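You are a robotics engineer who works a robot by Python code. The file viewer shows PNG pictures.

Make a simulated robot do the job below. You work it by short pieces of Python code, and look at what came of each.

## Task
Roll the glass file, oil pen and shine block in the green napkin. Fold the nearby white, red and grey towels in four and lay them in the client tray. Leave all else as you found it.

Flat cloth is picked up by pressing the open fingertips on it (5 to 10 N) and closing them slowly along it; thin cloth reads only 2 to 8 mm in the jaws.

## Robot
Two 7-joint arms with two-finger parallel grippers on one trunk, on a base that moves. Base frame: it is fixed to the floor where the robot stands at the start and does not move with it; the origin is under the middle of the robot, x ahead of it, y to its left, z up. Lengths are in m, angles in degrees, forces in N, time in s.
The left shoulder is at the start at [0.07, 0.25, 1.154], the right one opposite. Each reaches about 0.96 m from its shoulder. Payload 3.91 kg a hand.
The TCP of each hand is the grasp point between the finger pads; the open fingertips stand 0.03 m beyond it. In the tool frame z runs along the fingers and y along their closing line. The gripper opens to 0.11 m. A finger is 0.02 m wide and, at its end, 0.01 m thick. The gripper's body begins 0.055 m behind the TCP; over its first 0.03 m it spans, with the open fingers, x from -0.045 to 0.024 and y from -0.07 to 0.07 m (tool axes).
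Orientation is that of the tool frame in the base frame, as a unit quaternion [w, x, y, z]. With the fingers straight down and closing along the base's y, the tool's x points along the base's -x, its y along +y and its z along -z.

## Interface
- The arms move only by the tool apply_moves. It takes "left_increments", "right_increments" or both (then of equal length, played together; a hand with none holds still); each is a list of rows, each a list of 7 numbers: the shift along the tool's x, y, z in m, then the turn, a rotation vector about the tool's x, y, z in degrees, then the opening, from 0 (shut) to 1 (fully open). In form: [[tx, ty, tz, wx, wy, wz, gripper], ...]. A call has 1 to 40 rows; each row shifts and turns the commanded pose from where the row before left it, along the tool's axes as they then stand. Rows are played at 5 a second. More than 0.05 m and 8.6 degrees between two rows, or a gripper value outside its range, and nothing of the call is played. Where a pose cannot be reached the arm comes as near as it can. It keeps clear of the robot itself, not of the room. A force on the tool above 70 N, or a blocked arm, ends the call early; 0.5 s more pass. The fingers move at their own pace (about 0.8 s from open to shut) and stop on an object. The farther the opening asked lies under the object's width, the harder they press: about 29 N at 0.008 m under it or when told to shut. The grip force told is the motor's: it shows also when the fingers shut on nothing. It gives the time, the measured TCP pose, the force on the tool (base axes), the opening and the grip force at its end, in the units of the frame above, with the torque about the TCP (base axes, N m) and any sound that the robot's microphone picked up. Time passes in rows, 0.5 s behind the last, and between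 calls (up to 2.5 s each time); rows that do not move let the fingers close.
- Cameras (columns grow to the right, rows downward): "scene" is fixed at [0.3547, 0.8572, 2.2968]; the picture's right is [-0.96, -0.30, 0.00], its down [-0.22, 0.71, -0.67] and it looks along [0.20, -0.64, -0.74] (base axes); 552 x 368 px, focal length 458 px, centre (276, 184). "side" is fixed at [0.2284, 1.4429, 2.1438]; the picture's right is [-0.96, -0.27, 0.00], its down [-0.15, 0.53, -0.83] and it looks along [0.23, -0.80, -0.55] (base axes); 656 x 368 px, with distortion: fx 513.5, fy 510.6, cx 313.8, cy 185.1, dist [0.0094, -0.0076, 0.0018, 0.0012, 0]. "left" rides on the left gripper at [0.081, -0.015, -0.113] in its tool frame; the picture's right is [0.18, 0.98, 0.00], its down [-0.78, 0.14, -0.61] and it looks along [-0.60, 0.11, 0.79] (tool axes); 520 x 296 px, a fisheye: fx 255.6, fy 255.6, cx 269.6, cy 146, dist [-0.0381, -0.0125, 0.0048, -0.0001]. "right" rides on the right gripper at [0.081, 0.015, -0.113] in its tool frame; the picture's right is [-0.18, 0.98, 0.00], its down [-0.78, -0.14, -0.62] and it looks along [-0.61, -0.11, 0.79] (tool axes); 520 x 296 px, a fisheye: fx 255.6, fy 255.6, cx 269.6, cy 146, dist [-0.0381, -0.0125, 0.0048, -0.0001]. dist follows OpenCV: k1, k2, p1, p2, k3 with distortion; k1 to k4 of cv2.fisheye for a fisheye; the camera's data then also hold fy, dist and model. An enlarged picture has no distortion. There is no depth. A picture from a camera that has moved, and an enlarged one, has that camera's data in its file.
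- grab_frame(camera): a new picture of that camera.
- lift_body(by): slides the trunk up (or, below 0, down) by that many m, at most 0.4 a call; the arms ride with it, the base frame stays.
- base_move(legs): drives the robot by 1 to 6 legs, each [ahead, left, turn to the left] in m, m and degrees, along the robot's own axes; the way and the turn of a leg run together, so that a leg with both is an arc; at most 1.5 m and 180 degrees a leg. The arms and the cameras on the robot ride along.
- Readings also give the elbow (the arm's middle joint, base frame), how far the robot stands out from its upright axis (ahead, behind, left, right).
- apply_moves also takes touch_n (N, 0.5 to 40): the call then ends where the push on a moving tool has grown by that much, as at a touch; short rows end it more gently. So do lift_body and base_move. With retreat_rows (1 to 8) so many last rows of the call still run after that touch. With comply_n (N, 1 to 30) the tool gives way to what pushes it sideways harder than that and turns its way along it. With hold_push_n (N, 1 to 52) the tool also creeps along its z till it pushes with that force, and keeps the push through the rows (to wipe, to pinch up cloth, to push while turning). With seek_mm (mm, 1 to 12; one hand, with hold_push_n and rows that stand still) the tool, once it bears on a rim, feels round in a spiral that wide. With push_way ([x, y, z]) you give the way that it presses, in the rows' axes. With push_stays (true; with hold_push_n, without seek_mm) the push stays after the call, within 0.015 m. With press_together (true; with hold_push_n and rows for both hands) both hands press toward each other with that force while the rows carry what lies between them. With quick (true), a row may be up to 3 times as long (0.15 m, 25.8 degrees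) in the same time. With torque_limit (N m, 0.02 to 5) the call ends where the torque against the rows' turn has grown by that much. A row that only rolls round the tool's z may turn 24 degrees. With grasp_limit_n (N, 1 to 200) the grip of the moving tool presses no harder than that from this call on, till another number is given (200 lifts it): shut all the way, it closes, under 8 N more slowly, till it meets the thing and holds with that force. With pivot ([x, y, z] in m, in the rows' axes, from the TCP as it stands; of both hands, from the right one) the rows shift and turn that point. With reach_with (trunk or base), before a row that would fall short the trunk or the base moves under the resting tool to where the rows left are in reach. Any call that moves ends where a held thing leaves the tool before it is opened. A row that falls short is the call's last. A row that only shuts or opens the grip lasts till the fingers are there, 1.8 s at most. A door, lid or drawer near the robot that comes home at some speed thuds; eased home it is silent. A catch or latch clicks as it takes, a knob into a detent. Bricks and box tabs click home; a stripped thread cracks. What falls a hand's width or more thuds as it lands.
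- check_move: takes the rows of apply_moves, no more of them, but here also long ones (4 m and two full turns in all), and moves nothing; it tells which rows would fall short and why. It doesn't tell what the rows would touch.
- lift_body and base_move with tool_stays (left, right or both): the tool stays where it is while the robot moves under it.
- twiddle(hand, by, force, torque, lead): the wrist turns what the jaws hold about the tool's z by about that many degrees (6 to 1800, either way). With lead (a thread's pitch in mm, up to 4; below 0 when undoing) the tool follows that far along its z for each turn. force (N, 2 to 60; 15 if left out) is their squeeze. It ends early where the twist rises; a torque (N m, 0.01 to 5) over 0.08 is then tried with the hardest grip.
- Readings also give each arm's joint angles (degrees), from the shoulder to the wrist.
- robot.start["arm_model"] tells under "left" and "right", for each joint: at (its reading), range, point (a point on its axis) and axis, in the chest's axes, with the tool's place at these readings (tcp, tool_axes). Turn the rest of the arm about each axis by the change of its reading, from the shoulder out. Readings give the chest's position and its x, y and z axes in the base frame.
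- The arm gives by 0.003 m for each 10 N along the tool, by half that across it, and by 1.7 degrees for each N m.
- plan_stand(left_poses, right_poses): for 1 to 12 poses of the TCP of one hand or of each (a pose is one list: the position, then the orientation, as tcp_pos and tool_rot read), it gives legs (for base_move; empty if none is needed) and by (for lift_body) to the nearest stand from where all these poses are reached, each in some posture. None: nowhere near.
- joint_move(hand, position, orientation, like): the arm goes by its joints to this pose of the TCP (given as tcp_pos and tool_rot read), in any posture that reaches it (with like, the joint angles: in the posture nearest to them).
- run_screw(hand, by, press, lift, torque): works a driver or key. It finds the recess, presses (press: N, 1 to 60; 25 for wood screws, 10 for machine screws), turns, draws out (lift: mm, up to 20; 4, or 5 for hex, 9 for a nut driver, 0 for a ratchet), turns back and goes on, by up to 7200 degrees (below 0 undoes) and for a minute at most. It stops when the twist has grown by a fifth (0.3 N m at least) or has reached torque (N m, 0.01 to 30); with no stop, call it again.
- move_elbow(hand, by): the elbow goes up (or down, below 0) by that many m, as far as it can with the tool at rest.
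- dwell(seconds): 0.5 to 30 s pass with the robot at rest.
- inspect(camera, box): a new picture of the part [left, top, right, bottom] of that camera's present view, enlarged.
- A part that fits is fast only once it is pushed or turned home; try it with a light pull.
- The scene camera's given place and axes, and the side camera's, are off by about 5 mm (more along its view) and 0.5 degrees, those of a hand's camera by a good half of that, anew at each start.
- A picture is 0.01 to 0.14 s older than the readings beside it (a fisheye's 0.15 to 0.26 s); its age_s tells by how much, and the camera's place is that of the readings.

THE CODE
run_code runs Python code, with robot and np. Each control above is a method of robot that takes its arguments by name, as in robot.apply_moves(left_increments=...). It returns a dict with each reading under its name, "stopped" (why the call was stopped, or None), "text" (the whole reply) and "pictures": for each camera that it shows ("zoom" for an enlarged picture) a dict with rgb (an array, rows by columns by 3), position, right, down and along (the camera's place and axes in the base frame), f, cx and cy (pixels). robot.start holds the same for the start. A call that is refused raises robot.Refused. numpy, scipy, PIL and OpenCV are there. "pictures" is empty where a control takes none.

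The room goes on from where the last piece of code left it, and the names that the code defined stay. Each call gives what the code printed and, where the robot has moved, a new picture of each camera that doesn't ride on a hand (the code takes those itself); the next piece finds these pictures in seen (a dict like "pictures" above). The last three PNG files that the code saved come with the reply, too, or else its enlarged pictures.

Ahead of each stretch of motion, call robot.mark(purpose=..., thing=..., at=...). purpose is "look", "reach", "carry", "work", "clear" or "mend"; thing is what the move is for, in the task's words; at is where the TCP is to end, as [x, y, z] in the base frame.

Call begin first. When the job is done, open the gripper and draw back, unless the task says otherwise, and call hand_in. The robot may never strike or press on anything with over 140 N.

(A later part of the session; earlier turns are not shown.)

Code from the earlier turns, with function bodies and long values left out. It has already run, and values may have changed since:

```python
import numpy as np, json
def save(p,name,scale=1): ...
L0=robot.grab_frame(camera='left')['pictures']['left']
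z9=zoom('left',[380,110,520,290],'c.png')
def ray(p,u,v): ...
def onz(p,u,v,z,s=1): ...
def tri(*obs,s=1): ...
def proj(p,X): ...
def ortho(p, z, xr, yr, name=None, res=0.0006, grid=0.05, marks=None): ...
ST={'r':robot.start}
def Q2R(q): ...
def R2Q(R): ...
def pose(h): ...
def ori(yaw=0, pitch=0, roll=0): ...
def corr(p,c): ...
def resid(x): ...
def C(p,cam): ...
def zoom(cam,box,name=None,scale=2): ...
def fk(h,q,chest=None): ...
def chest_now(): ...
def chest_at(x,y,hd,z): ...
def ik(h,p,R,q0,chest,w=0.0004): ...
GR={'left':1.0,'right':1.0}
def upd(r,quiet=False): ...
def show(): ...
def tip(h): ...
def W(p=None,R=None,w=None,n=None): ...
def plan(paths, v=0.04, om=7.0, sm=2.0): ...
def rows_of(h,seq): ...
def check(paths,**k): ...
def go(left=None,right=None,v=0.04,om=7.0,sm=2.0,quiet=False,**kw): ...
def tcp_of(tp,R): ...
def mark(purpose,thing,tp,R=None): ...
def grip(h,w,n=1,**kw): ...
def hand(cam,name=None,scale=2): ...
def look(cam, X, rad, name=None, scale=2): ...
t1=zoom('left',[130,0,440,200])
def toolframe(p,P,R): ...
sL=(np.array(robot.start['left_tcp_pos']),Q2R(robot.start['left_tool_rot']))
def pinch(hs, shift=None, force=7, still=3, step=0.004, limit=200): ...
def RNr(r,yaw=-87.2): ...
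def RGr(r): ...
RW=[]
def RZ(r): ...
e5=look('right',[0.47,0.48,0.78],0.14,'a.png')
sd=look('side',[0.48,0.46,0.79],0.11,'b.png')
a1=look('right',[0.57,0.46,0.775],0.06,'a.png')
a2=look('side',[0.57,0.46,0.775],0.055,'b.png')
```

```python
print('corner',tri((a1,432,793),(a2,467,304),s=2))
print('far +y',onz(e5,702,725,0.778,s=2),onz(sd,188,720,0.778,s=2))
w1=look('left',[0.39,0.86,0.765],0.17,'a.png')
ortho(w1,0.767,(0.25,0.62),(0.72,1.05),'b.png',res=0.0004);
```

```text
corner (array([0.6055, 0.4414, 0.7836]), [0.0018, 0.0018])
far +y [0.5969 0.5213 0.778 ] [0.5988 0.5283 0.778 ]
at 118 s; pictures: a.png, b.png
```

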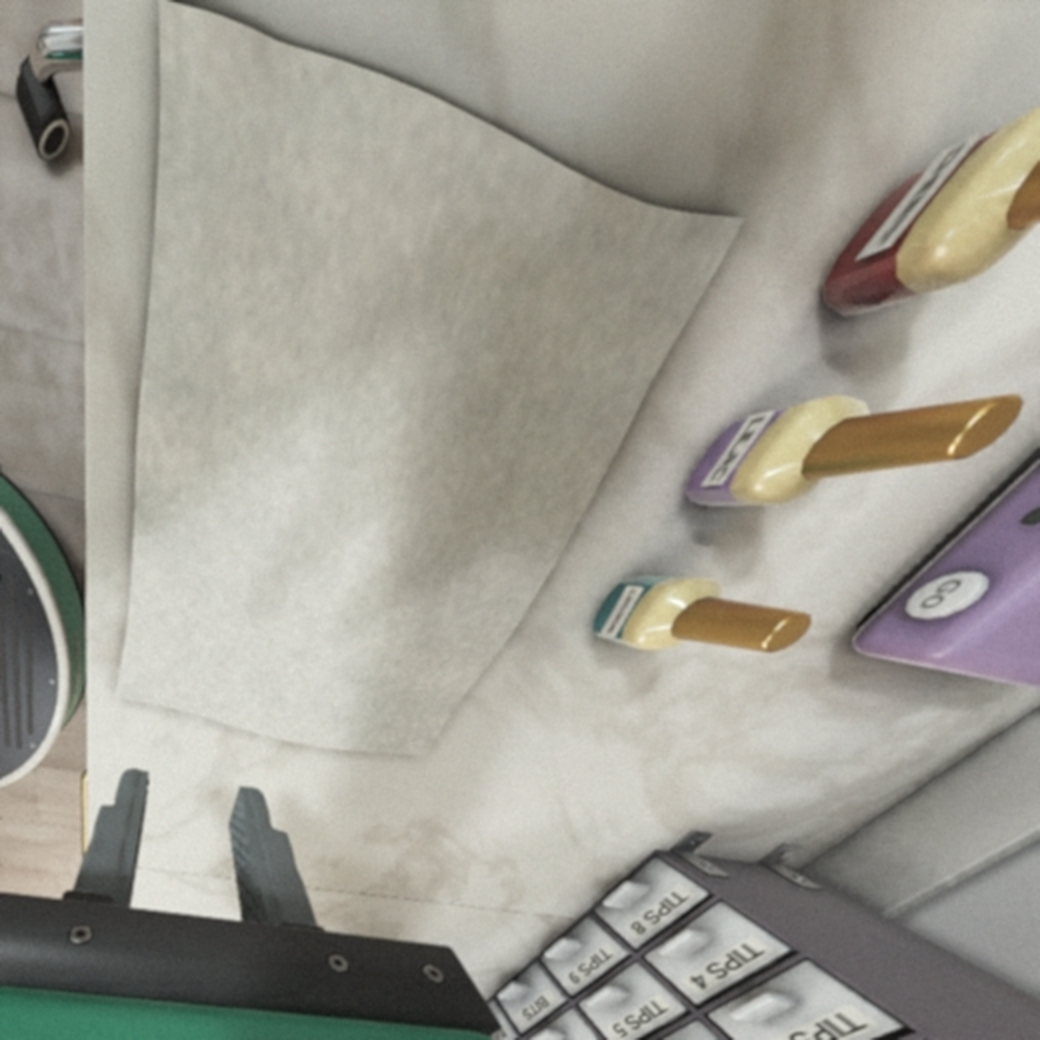

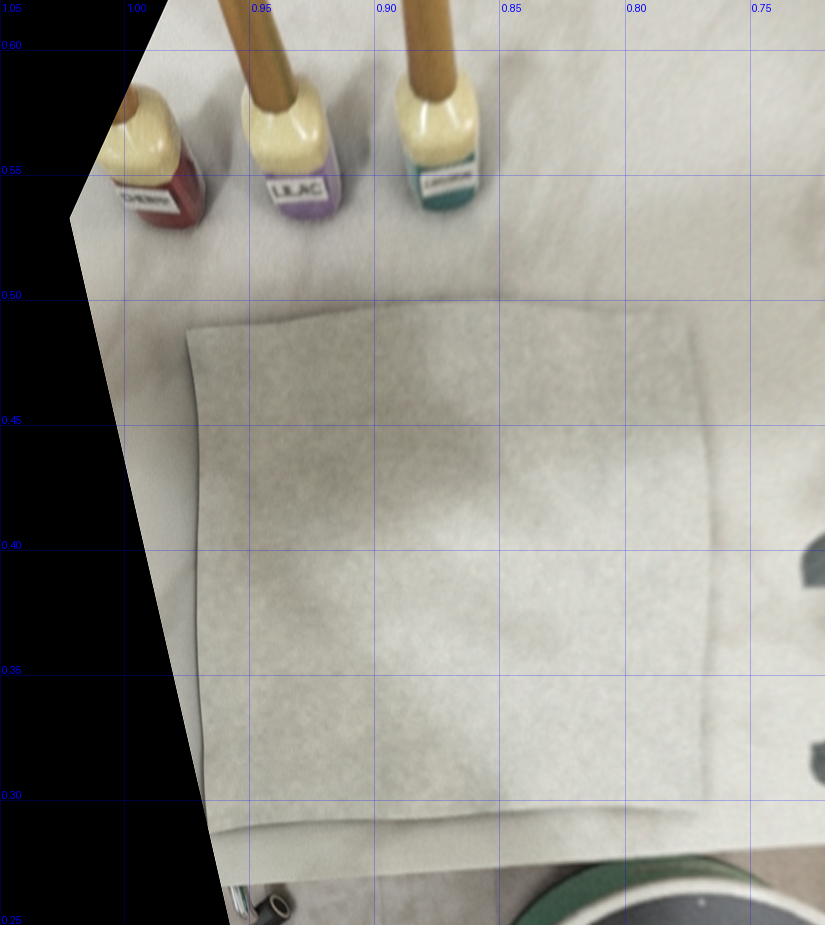

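```python
print('teal cap',tri((w1,790,632),(t1,940,890),s=2),tri((w1,790,632),(z9,403,165),s=2))
print('lilac cap',tri((w1,985,425),(t1,1030,898),s=2),tri((w1,985,425),(z9,457,169),s=2))
print('teal base',onz(w1,595,625,0.764,s=2),'lilac',onz(w1,688,490,0.764,s=2),'cherry',onz(w1,824,297,0.764,s=2))
tf=toolframe(L0,*sL)
for u,v in [(247,330),(829,398),(213,415),(858,472)]:
    o,d=ray(tf,u/2,v/2);print(o+d*(0.024-o[0])/d[0])
ch=chest_at(-0.16,0.82,0,1.06)
for h,y,pt in (('left',0.96,6),('right',0.79,-6)):
    for x,r in ((0.47,0),(0.32,40)):
        R=ori(-87.5,pt,r);print(h,ik(h,np.array(tcp_of([x,y,0.77],R)),R,ST['r'][h+'_joint angles'],ch))
```

```text
teal cap (array([0.5539, 0.8735, 0.8344]), [0.0003, 0.0003]) (array([0.5533, 0.8733, 0.8348]), [0.0004, 0.0004])
lilac cap (array([0.5498, 0.9289, 0.8348]), [0.0008, 0.0008]) (array([0.5492, 0.9288, 0.8343]), [0.0, 0.0])
teal base [0.543  0.8627 0.764 ] lilac [0.5391 0.917  0.764 ] cherry [0.5364 0.9709 0.764 ]
[ 0.024  -0.0522 -0.0603]
[ 0.024   0.0516 -0.0592]
[ 0.024  -0.0505 -0.0777]
[ 0.024   0.0511 -0.0767]
left (array([ 86.,  34., -96.,  90.,  90., -77., -32.]), 0.0, 0.0, array([0.25 , 1.278, 1.038]))
left (array([  78.,   45., -103.,  139.,   27.,  -85.,   15.]), 0.0, 0.0, array([0.199, 1.337, 0.994]))
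right (array([  95.,   19., -108.,   84.,  -80.,   69.,  -30.]), 0.0, 0.0, array([0.293, 0.457, 1.087]))
right (array([  59.,   27.,  -84.,  131., -157.,   99.,    2.]), 0.0, 0.0, array([0.223, 0.404, 0.874]))
at 118 s; pictures: none, as the robot has not moved
```

```python
def RT(h,r,yaw=-87.8): return ori(yaw,6 if h=='left' else -6,r)
def foldpath(h,x0,x1,y0,y1,z0,hgt=0.052,r1=38):
    out=[]
    for f,hz,rr in ((0.13,0.55,0.0),(0.36,0.95,0.25),(0.62,0.95,0.55),(0.85,0.6,0.85),(1.0,0.27,1.0)):
        out.append(W([x0+(x1-x0)*f,y0+(y1-y0)*f,z0+hgt*hz],RT(h,r1*rr)))
    return out
LWa=[W([0.40,0.88,0.87],RT('left',0),0.036),W([0.46,0.96,0.82]),W([0.464,0.961,0.78])]
RWa=[W([0.45,0.66,0.87],ori(-60,-4,0),0.05),W([0.468,0.787,0.815],RT('right',0),0.036),W([0.472,0.789,0.776])]
check({'left':LWa+foldpath('left',0.452,0.33,0.961,0.956,0.767),'right':RWa+foldpath('right',0.46,0.337,0.789,0.784,0.763)},v=0.045,om=8)
for h,y in (('left',0.96),('right',0.79)):
    q=ST['r'][h+'_joint angles']
    for x,r in ((0.47,0),(0.40,15),(0.335,38),(0.29,25)):
        R=RT(h,r);s_=ik(h,np.array(tcp_of([x,y,0.78],R)),R,q,chest_now());q=s_[0];print(h,s_)
```

```text
20 rows: every row is in reach
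left (array([ 88.,  59., -96.,  95.,  93., -78., -52.]), 0.0, 0.0, array([0.163, 1.186, 1.051]))
left (array([ 86.,  73., -96., 119.,  76., -67., -39.]), 0.0, 0.0, array([0.075, 1.23 , 1.049]))
left (array([  78.,   87., -101.,  139.,   36.,  -54.,  -16.]), 0.0, 0.0, array([-0.024,  1.252,  1.05 ]))
left (array([ 81.,  90., -99., 141.,  56., -61., -27.]), 0.0, 0.0, array([-0.039,  1.253,  1.055]))
right (array([  94.,   -9., -106.,   64.,  -77.,   71.,  -22.]), 0.0, 0.0, array([0.332, 0.433, 1.08 ]))
right (array([  99.,   -6., -110.,   88.,  -96.,   64.,    6.]), 0.0, 0.0, array([0.332, 0.417, 1.117]))
right (array([ 101.,  -13., -114.,  105., -124.,   77.,   39.]), 0.0, 0.0, array([0.32 , 0.463, 1.128]))
right (array([  99.,  -11., -109.,  107., -113.,   75.,   33.]), 0.0, 0.0, array([0.326, 0.446, 1.115]))
at 118 s; pictures: scene, side
```

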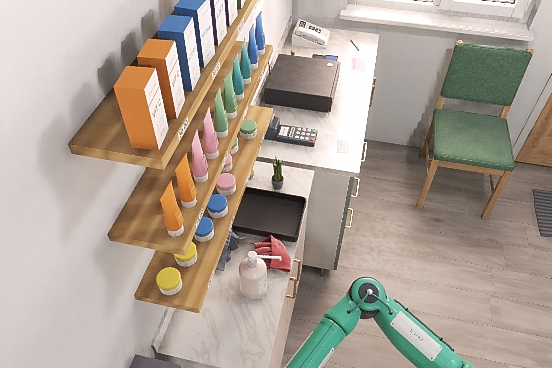

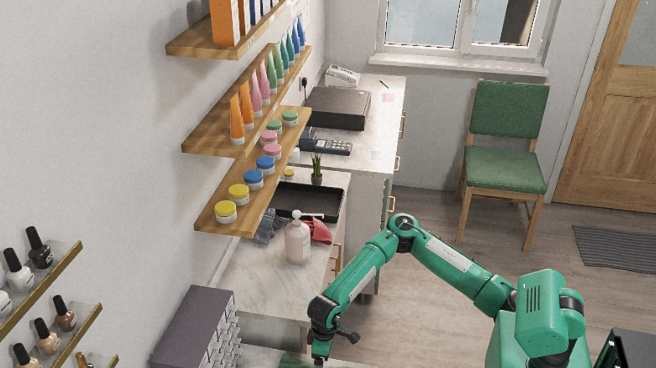

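```python
mark('reach','white towel',[0.464,0.961,0.767],RT('left',0))
go(LWa+[W([0.464,0.961,0.776],n=1)],RWa+[W([0.472,0.789,0.772],n=1)],v=0.035)
e3=look('left',[0.47,0.96,0.767],0.06,'a.png');e4=look('right',[0.47,0.80,0.765],0.07,'b.png')
```

```text
t 122.1 stopped None base [-0.1319, 0.6066, -0.0] chest z 1.0639
left tip [0.4633 0.9616 0.7757] z [-0.   -0.1  -0.99] y [ 1.    0.04 -0.  ] F [0.1, 0.1, 0.1] w 0.0351 gf 0.1 q [85.9, 59.7, -94.2, 97.0, 91.4, -79.0, -50.7] elb [0.156, 1.189, 1.047]
right tip [0.4735 0.79   0.7729] z [-0.    0.11 -0.99] y [1.   0.03 0.  ] F [0.3, 0.1, 0.0] w 0.0376 gf 0.0 q [93.6, -8.3, -107.3, 64.2, -76.7, 69.5, -21.9] elb [0.331, 0.431, 1.0828]
  > left joints allow a turn about the tool's z of: [120.0, -220.0]
  > right joints allow a turn about the tool's z of: [200.0, -150.0]
at 122 s; pictures: scene, side, a.png, b.png
```

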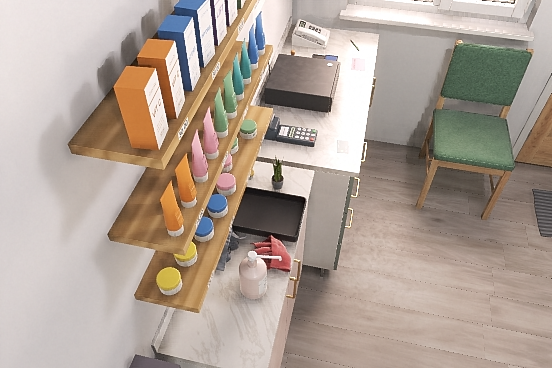

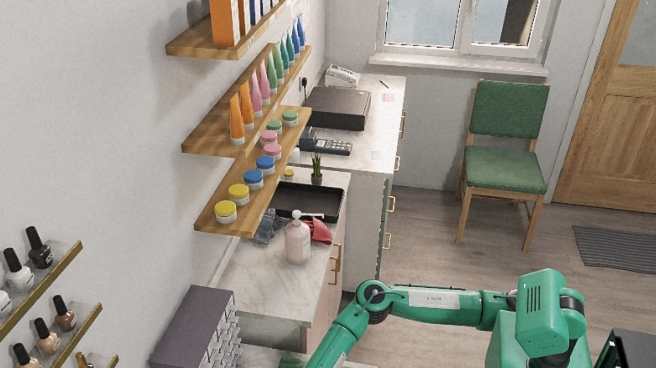

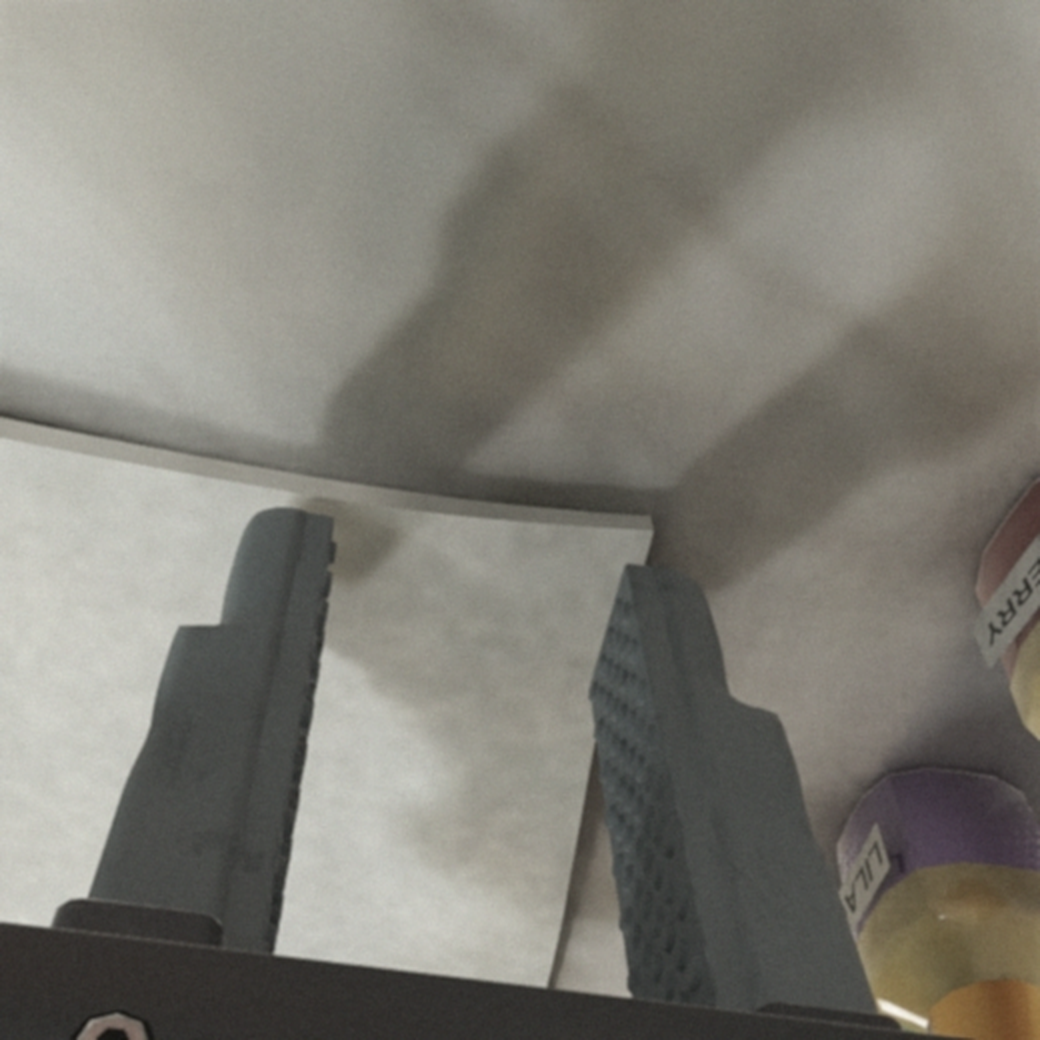

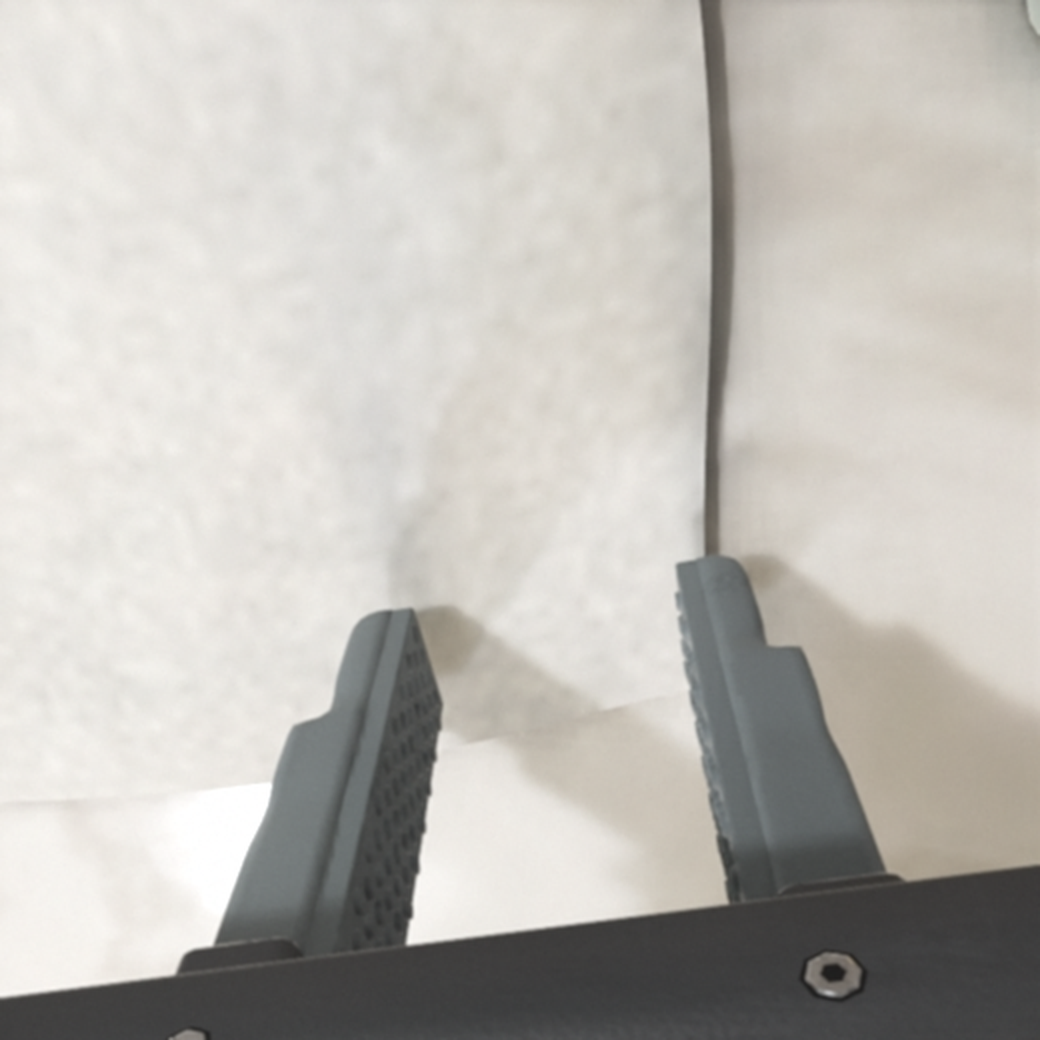

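```python
print('L corner',onz(e3,653,530,0.768,s=2),'side',onz(e3,330,501,0.768,s=2),'far',onz(e3,590,750,0.768,s=2),'fingers',onz(e3,333,518,0.7747,s=2),onz(e3,626,566,0.7747,s=2))
print('R side',onz(e4,660,698,0.764,s=2),onz(e4,445,747,0.764,s=2),'far',onz(e4,704,550,0.764,s=2),'fingers',onz(e4,413,609,0.774,s=2),onz(e4,677,564,0.774,s=2),onz(e4,441,708,0.772,s=2))
```

```text
L corner [0.4864 0.9712 0.768 ] side [0.4451 0.9657 0.768 ] far [0.4896 0.9323 0.768 ] fingers [0.4458 0.9677 0.7747] [0.4829 0.9694 0.7747]
R side [0.4884 0.7703 0.764 ] [0.448  0.7655 0.764 ] far [0.498  0.7968 0.764 ] fingers [0.4504 0.7971 0.774 ] [0.4929 0.7988 0.774 ] [0.4507 0.7778 0.772 ]
at 122 s; pictures: none, as the robot has not moved
```

```python
mark('work','white towel',[0.447,0.955,0.767],RT('left',0))
go([W([0.4595,0.9555,0.771])],[W([0.4705,0.785,0.767])],v=0.006,sm=1,quiet=True)
pinch(['left','right'],{'left':[-0.012,-0.0005,0],'right':[-0.012,-0.0005,0]},force=9,still=4)
e3=look('left',[0.45,0.955,0.767],0.05,'a.png');e4=look('right',[0.46,0.80,0.765],0.07,'b.png')
```

```text
t 126.3 stopped None base [-0.1319, 0.6066, -0.0] chest z 1.064
left tip [0.4494 0.9536 0.768 ] z [ 0.01 -0.11 -0.99] y [1.   0.04 0.01] F [1.7, -1.3, 9.3] w 0.0 gf 22.1 q [84.6, 60.8, -93.9, 100.1, 90.2, -77.5, -49.1] elb [0.1491, 1.1941, 1.0429]
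right tip [0.4603 0.7859 0.7651] z [ 0.01  0.12 -0.99] y [1.   0.03 0.01] F [2.3, 1.5, 8.1] w 0.0074 gf 9.9 q [93.5, -7.1, -108.0, 67.9, -78.0, 67.9, -19.4] elb [0.3329, 0.4229, 1.0821]
  > left joints allow a turn about the tool's z of: [120.0, -220.0]
  > right joints allow a turn about the tool's z of: [200.0, -150.0]
at 126 s; pictures: scene, side, a.png, b.png
```

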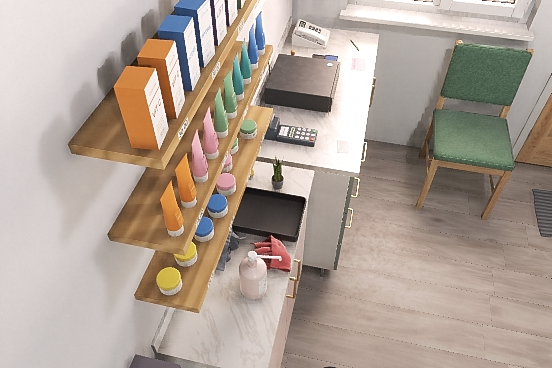

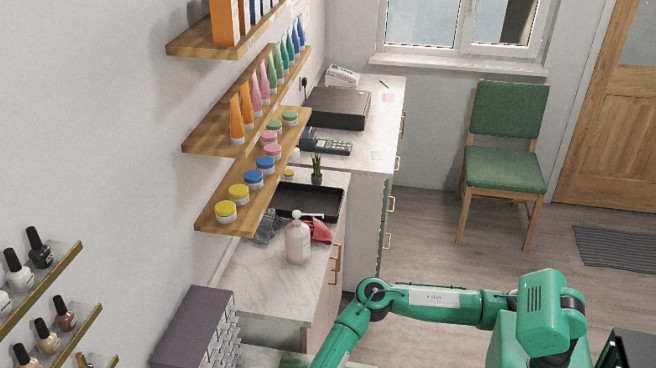

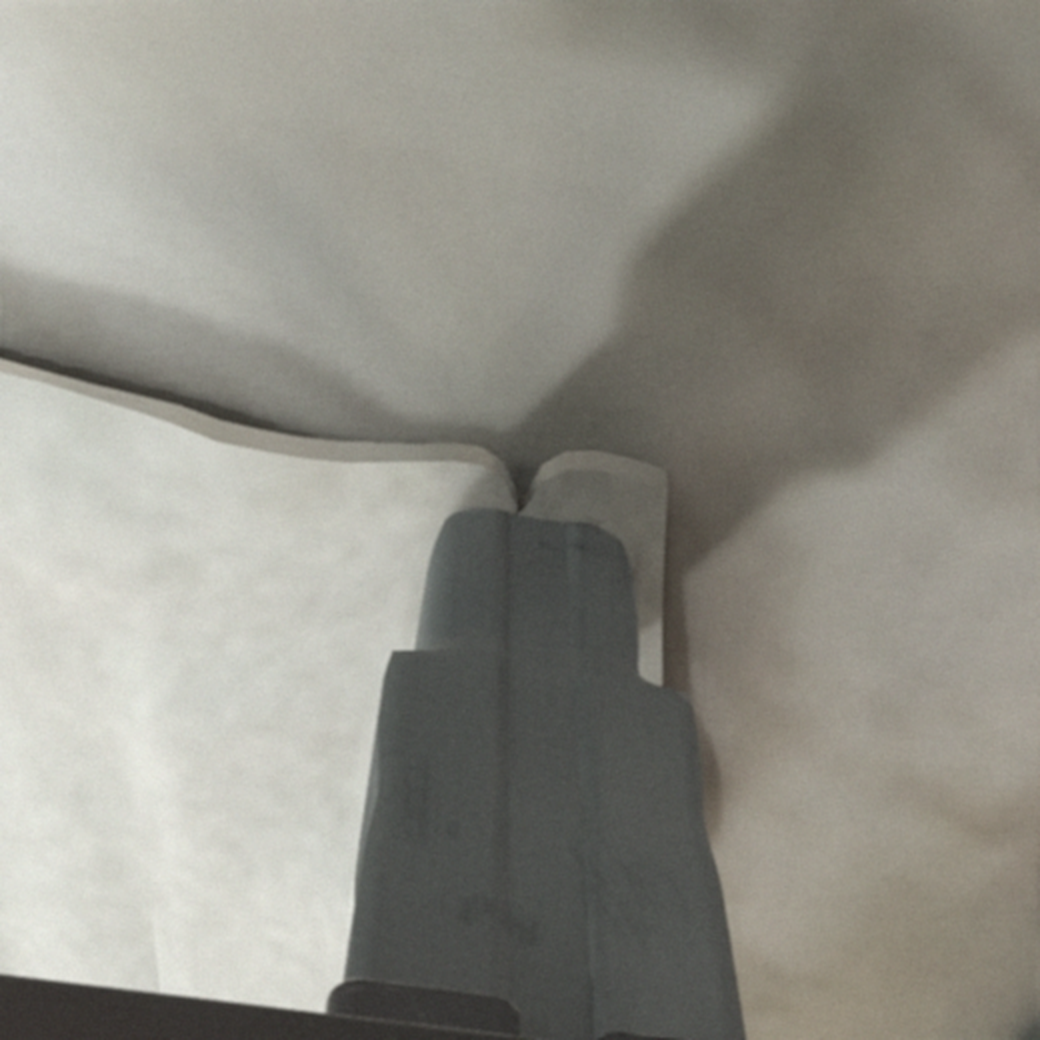

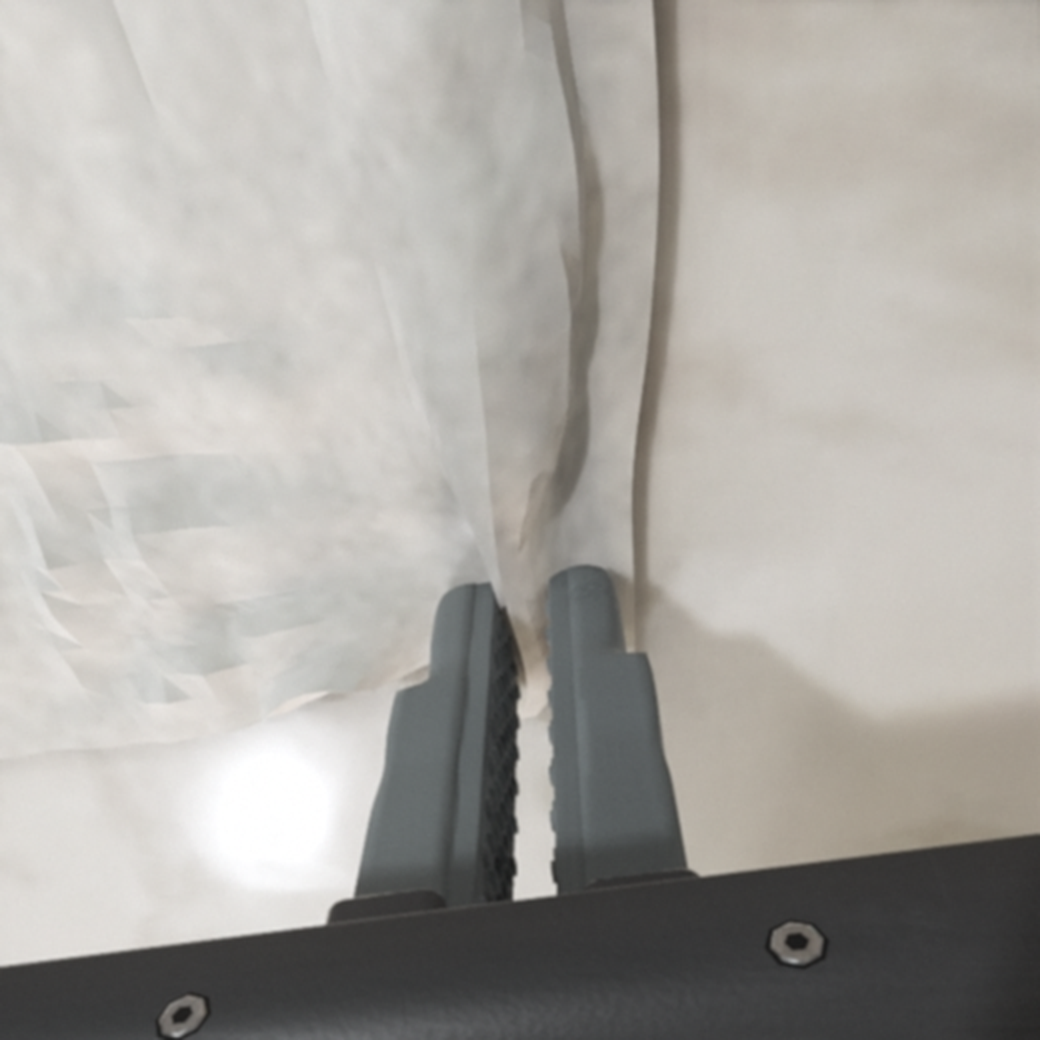

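```python
grip(['left','right'],0.0,grasp_limit_n=200)
print(ST['r']['text'][-400:])
e3=look('left',[0.45,0.955,0.767],0.05,'a.png');e4=look('right',[0.46,0.79,0.765],0.04,'b.png')
```

```text
t 126.6 stopped None base [-0.1319, 0.6066, -0.0] chest z 1.064
left tip [0.4493 0.9535 0.7681] z [ 0.01 -0.11 -0.99] y [1.   0.04 0.01] F [2.3, -1.5, 8.7] w 0.0 gf 22.6 q [84.6, 60.8, -93.9, 100.1, 90.1, -77.5, -49.1] elb [0.1491, 1.1941, 1.0429]
right tip [0.4602 0.7859 0.7651] z [ 0.01  0.12 -0.99] y [1.   0.03 0.01] F [2.5, 1.5, 7.7] w 0.0074 gf 9.7 q [93.5, -7.1, -108.0, 67.9, -78.0, 67.8, -19.4] elb [0.3329, 0.4229, 1.0821]
  > left joints allow a turn about the tool's z of: [120.0, -220.0]
  > right joints allow a turn about the tool's z of: [200.0, -150.0]
, 0.4229, 1.0821]
left joints allow a turn about the tool's z of: [120.0, -220.0]
right joints allow a turn about the tool's z of: [200.0, -150.0]
trunk travel left (down, up): [-0.498, 0.442]
robot x, y, heading: [-0.1319, 0.6066, -0.0]
stands out: [0.64, 0.29, 0.66, 0.32]
chest position: [-0.1278, 0.6053, 1.064]
chest axes: [[1.0, 0.0015, -0.0032], [-0.0015, 1.0, -0.0014], [0.0032, 0.0014, 1.0]]
at 127 s; pictures: scene, side, a.png, b.png
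```

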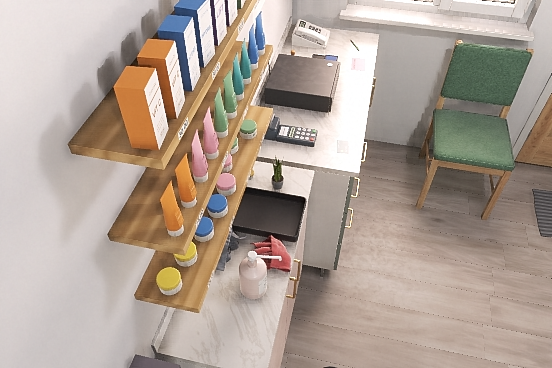

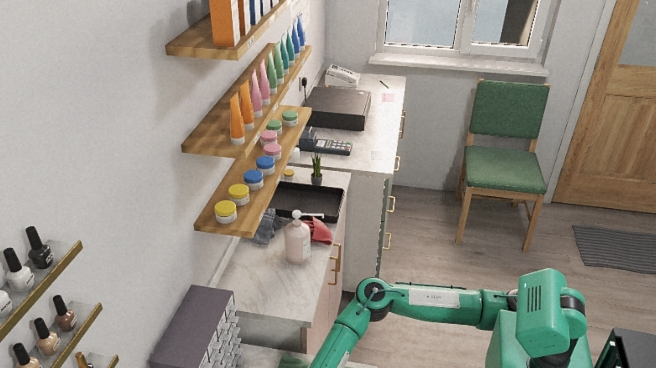

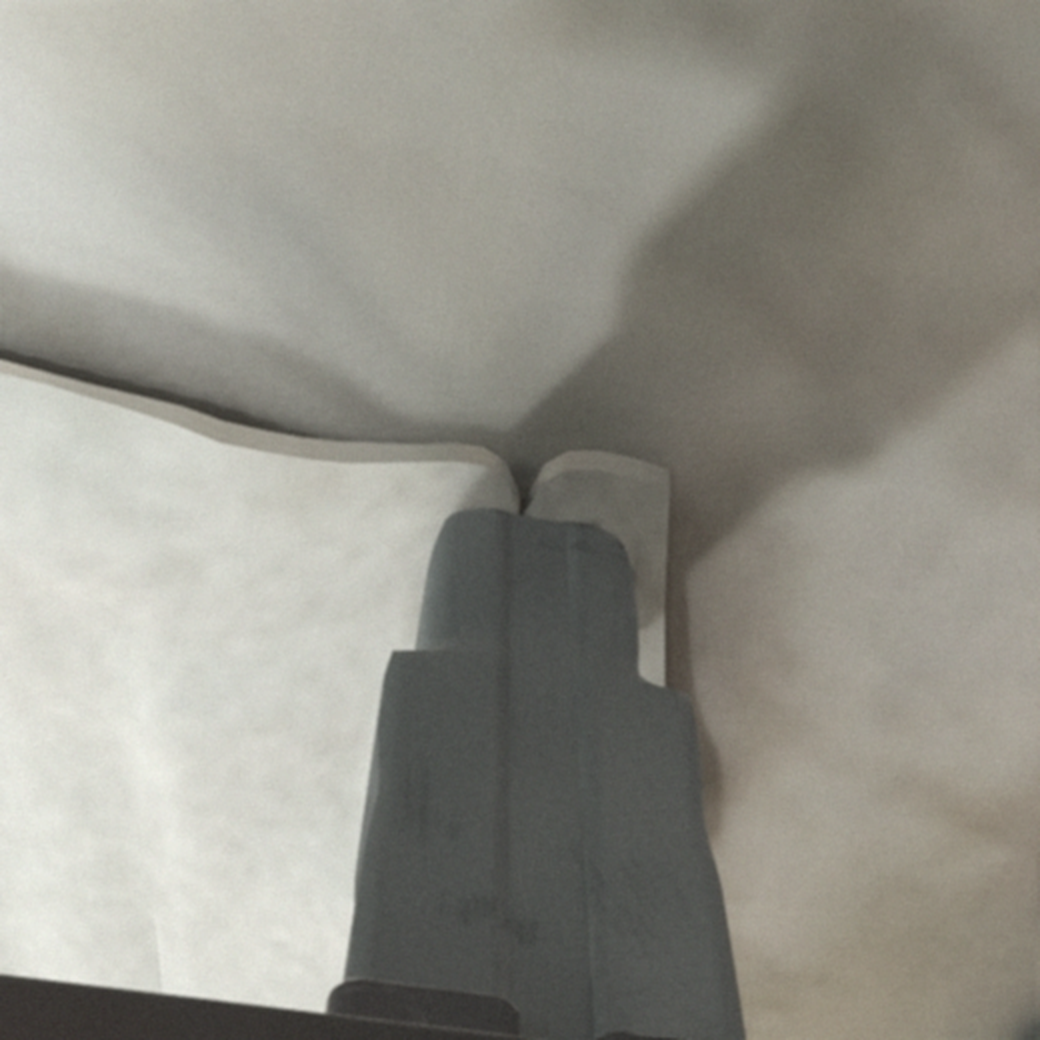

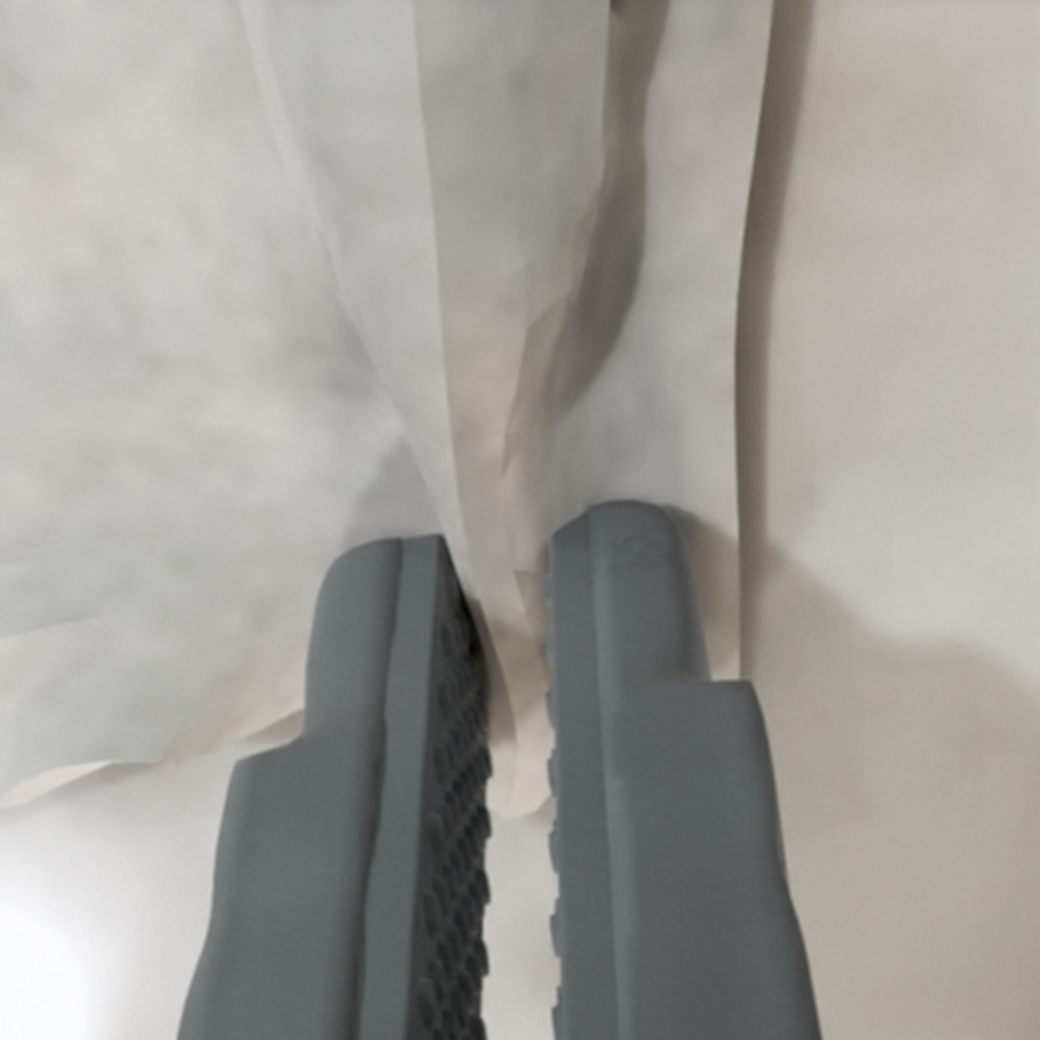

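```python
r=robot.apply_moves(right_increments=[[0,0,0,0,0,0,0]],grasp_limit_n=200);upd(r,True);print(r['right_gripper_width'],r['right_gripper_force'])
go([W([0.446,0.954,0.788])],[W([0.457,0.786,0.782])],v=0.012)
e3=look('left',[0.45,0.955,0.775],0.06,'a.png');e4=look('right',[0.46,0.80,0.775],0.06,'b.png')
```

```text
0.0074 9.4
t 128.0 stopped stopped in row 4 (left hand): the held thing left the tool; the commanded pose is now the measured one base [-0.132, 0.6066, -0.0] chest z 1.0638
left tip [0.4448 0.9543 0.7837] z [ 0.   -0.11 -0.99] y [ 1.    0.04 -0.  ] F [0.1, -0.1, -0.2] w 0.0 gf 22.3 q [85.7, 61.6, -93.0, 101.4, 91.0, -79.5, -48.5] elb [0.1449, 1.1968, 1.047]
right tip [0.4562 0.7855 0.7769] z [ 0.    0.11 -0.99] y [1.   0.04 0.01] F [0.4, 0.0, -0.1] w 0.0052 gf 3.7 q [94.6, -6.7, -107.3, 69.2, -77.4, 68.8, -18.7] elb [0.3331, 0.4199, 1.0899]
  > left joints allow a turn about the tool's z of: [120.0, -220.0]
  > right joints allow a turn about the tool's z of: [200.0, -150.0]
  > stopped in row 4 (left hand): the held thing left the tool; the commanded pose is now the measured one
at 128 s; pictures: scene, side, a.png, b.png
```

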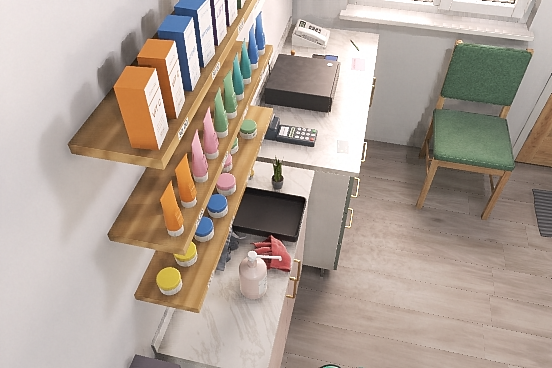

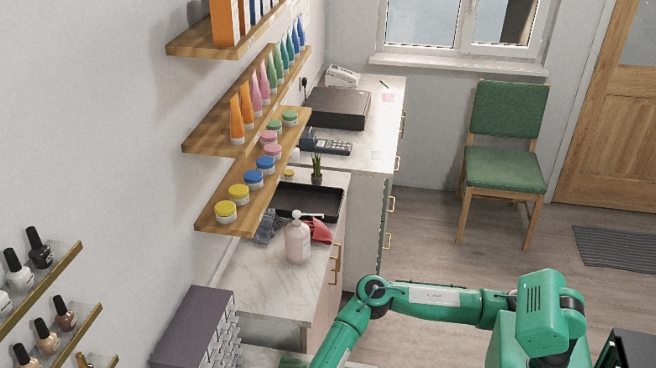

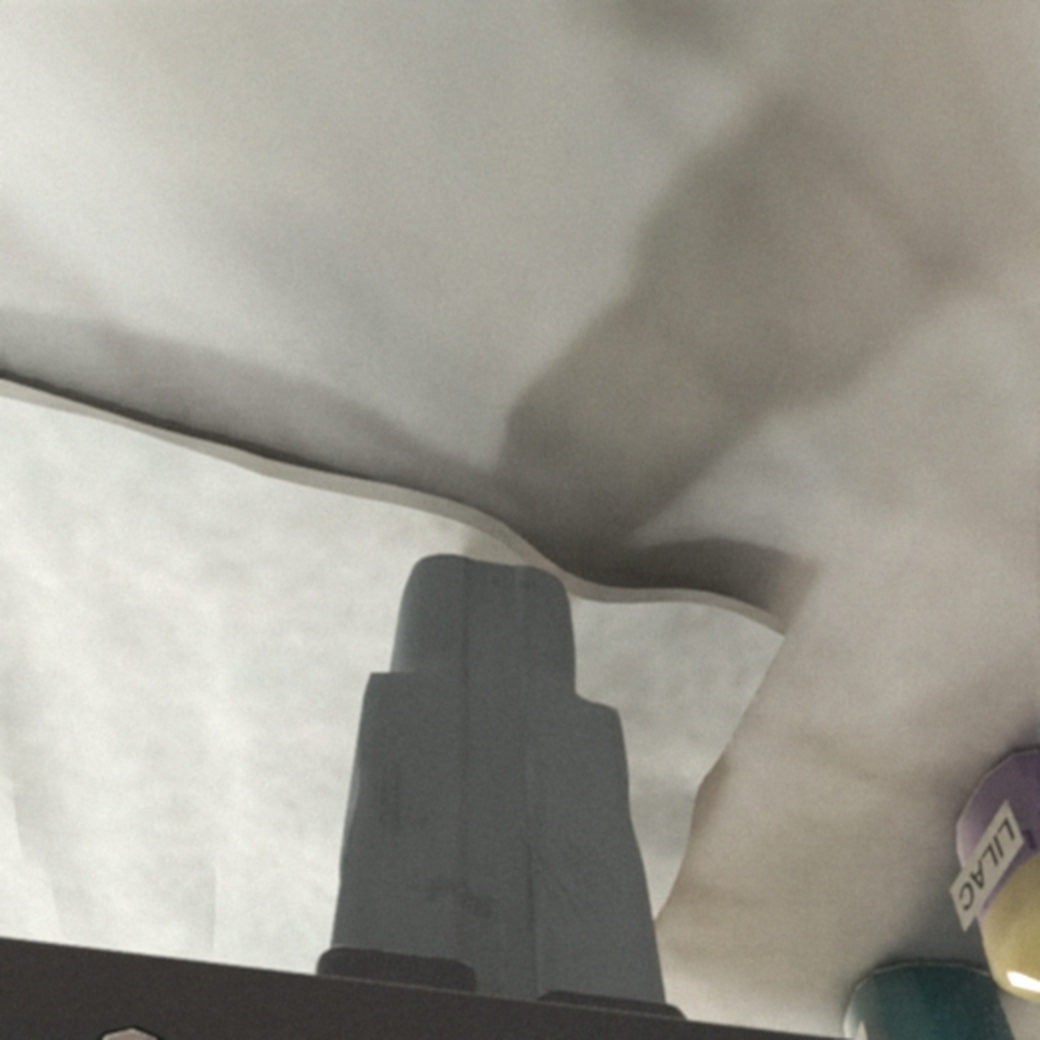

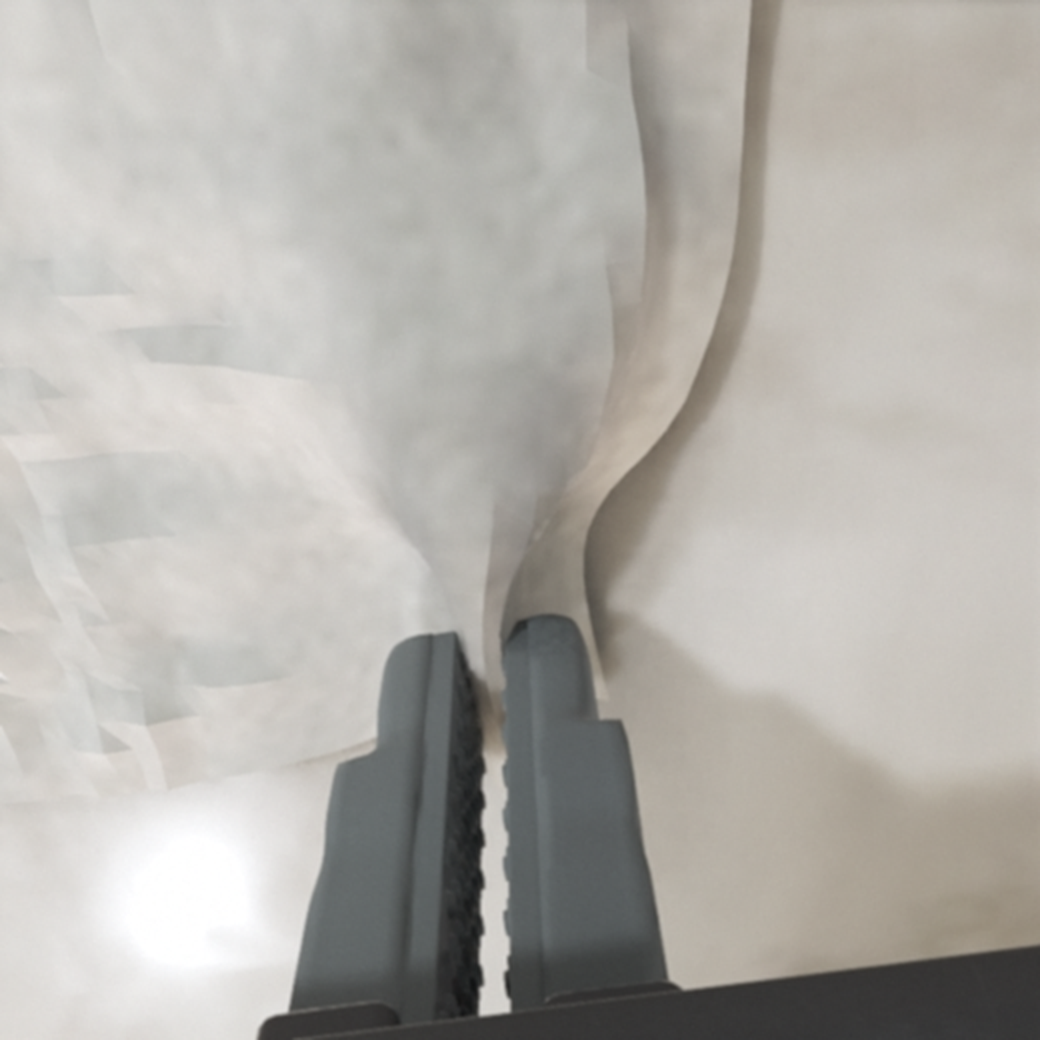

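```python
print([onz(e3,u,v,z,s=2) for u,v,z in [(784,634,0.773),(700,800,0.769),(658,915,0.768),(430,512,0.769),(0,392,0.768)]])
def press(hs,force=9,n=5):
    hs=[hs] if isinstance(hs,str) else hs
    t0={h:np.array(ST['r'][h+'_wrist_torque']) for h in hs};f0={h:np.array(ST['r'][h+'_wrist_force']) for h in hs}
    r=robot.apply_moves(hold_push_n=force,**{h+'_increments':[[0,0,0,0,0,0,GR[h]]]*n for h in hs});upd(r,True);out={}
    for h in hs:
        p,R=pose(h);F=R.inv().apply(np.array(r[h+'_wrist_force'])-f0[h]);T=R.inv().apply(np.array(r[h+'_wrist_torque'])-t0[h])
        yc=(T[0]+0.03*F[1])/F[2] if abs(F[2])>1 else 0   # where along tool y the push bears
        print(h,'tip',tip(h),'F',F,'T',T,'bears at y=%.4f of +-%.4f'%(yc,r[h+'_gripper_width']/2+0.004));out[h]=yc
    return out
mark('mend','white towel',[0.453,0.952,0.768],RT('left',0))
go([W([0.453,0.953,0.786],w=0.046,n=3),W([0.453,0.952,0.771],n=2)],v=0.02,quiet=True)
press('left')
e3=look('left',[0.45,0.955,0.77],0.06,'a.png')
```

```text
[array([0.4897, 0.9532, 0.773 ]), array([0.491 , 0.9159, 0.769 ]), array([0.4939, 0.8857, 0.768 ]), array([0.4377, 0.9587, 0.769 ]), array([0.3813, 0.9628, 0.768 ])]
left tip [0.4528 0.9516 0.7676] F [ 0.8455 -1.336  -9.5426] T [0.2199 0.0584 0.0067] bears at y=-0.0188 of +-0.0272
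at 131 s; pictures: scene, side, a.png
```

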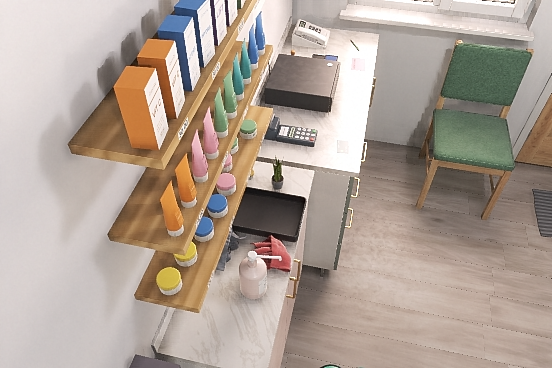

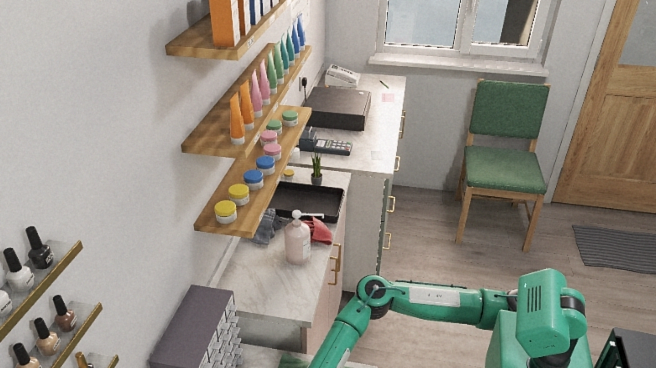

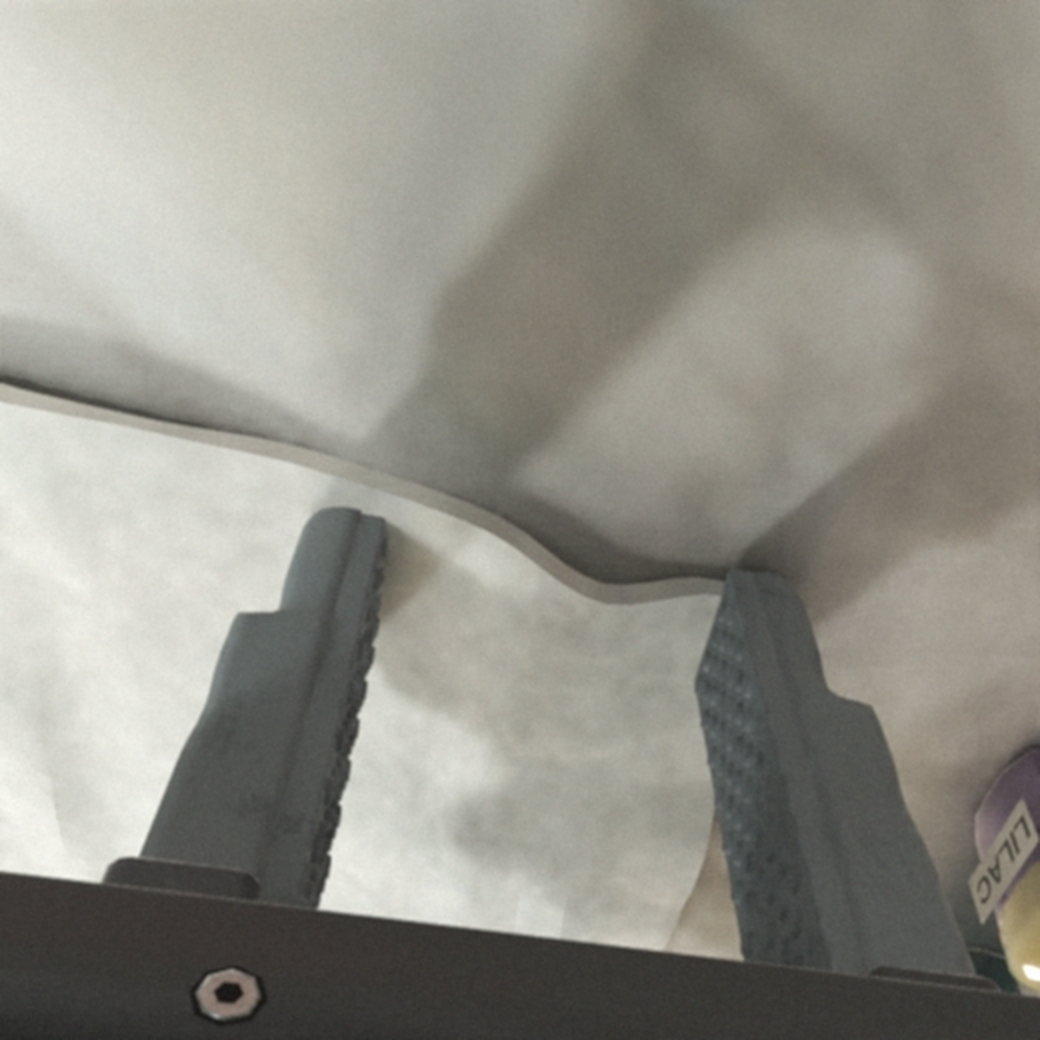

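```python
go([W([0.4528,0.9516,0.774],n=1),W([0.4525,0.943,0.774],RT('left',-0.7),n=1),W([0.4525,0.9425,0.7715],n=1)],v=0.01,sm=1,quiet=True)
press('left',n=4)
e3=look('left',[0.45,0.95,0.77],0.06,'a.png')
```

```text
left tip [0.4527 0.9415 0.7674] F [ 0.705  -1.4292 -6.9008] T [ 0.089   0.0433 -0.0002] bears at y=-0.0067 of +-0.0272
at 133 s; pictures: scene, side, a.png
```

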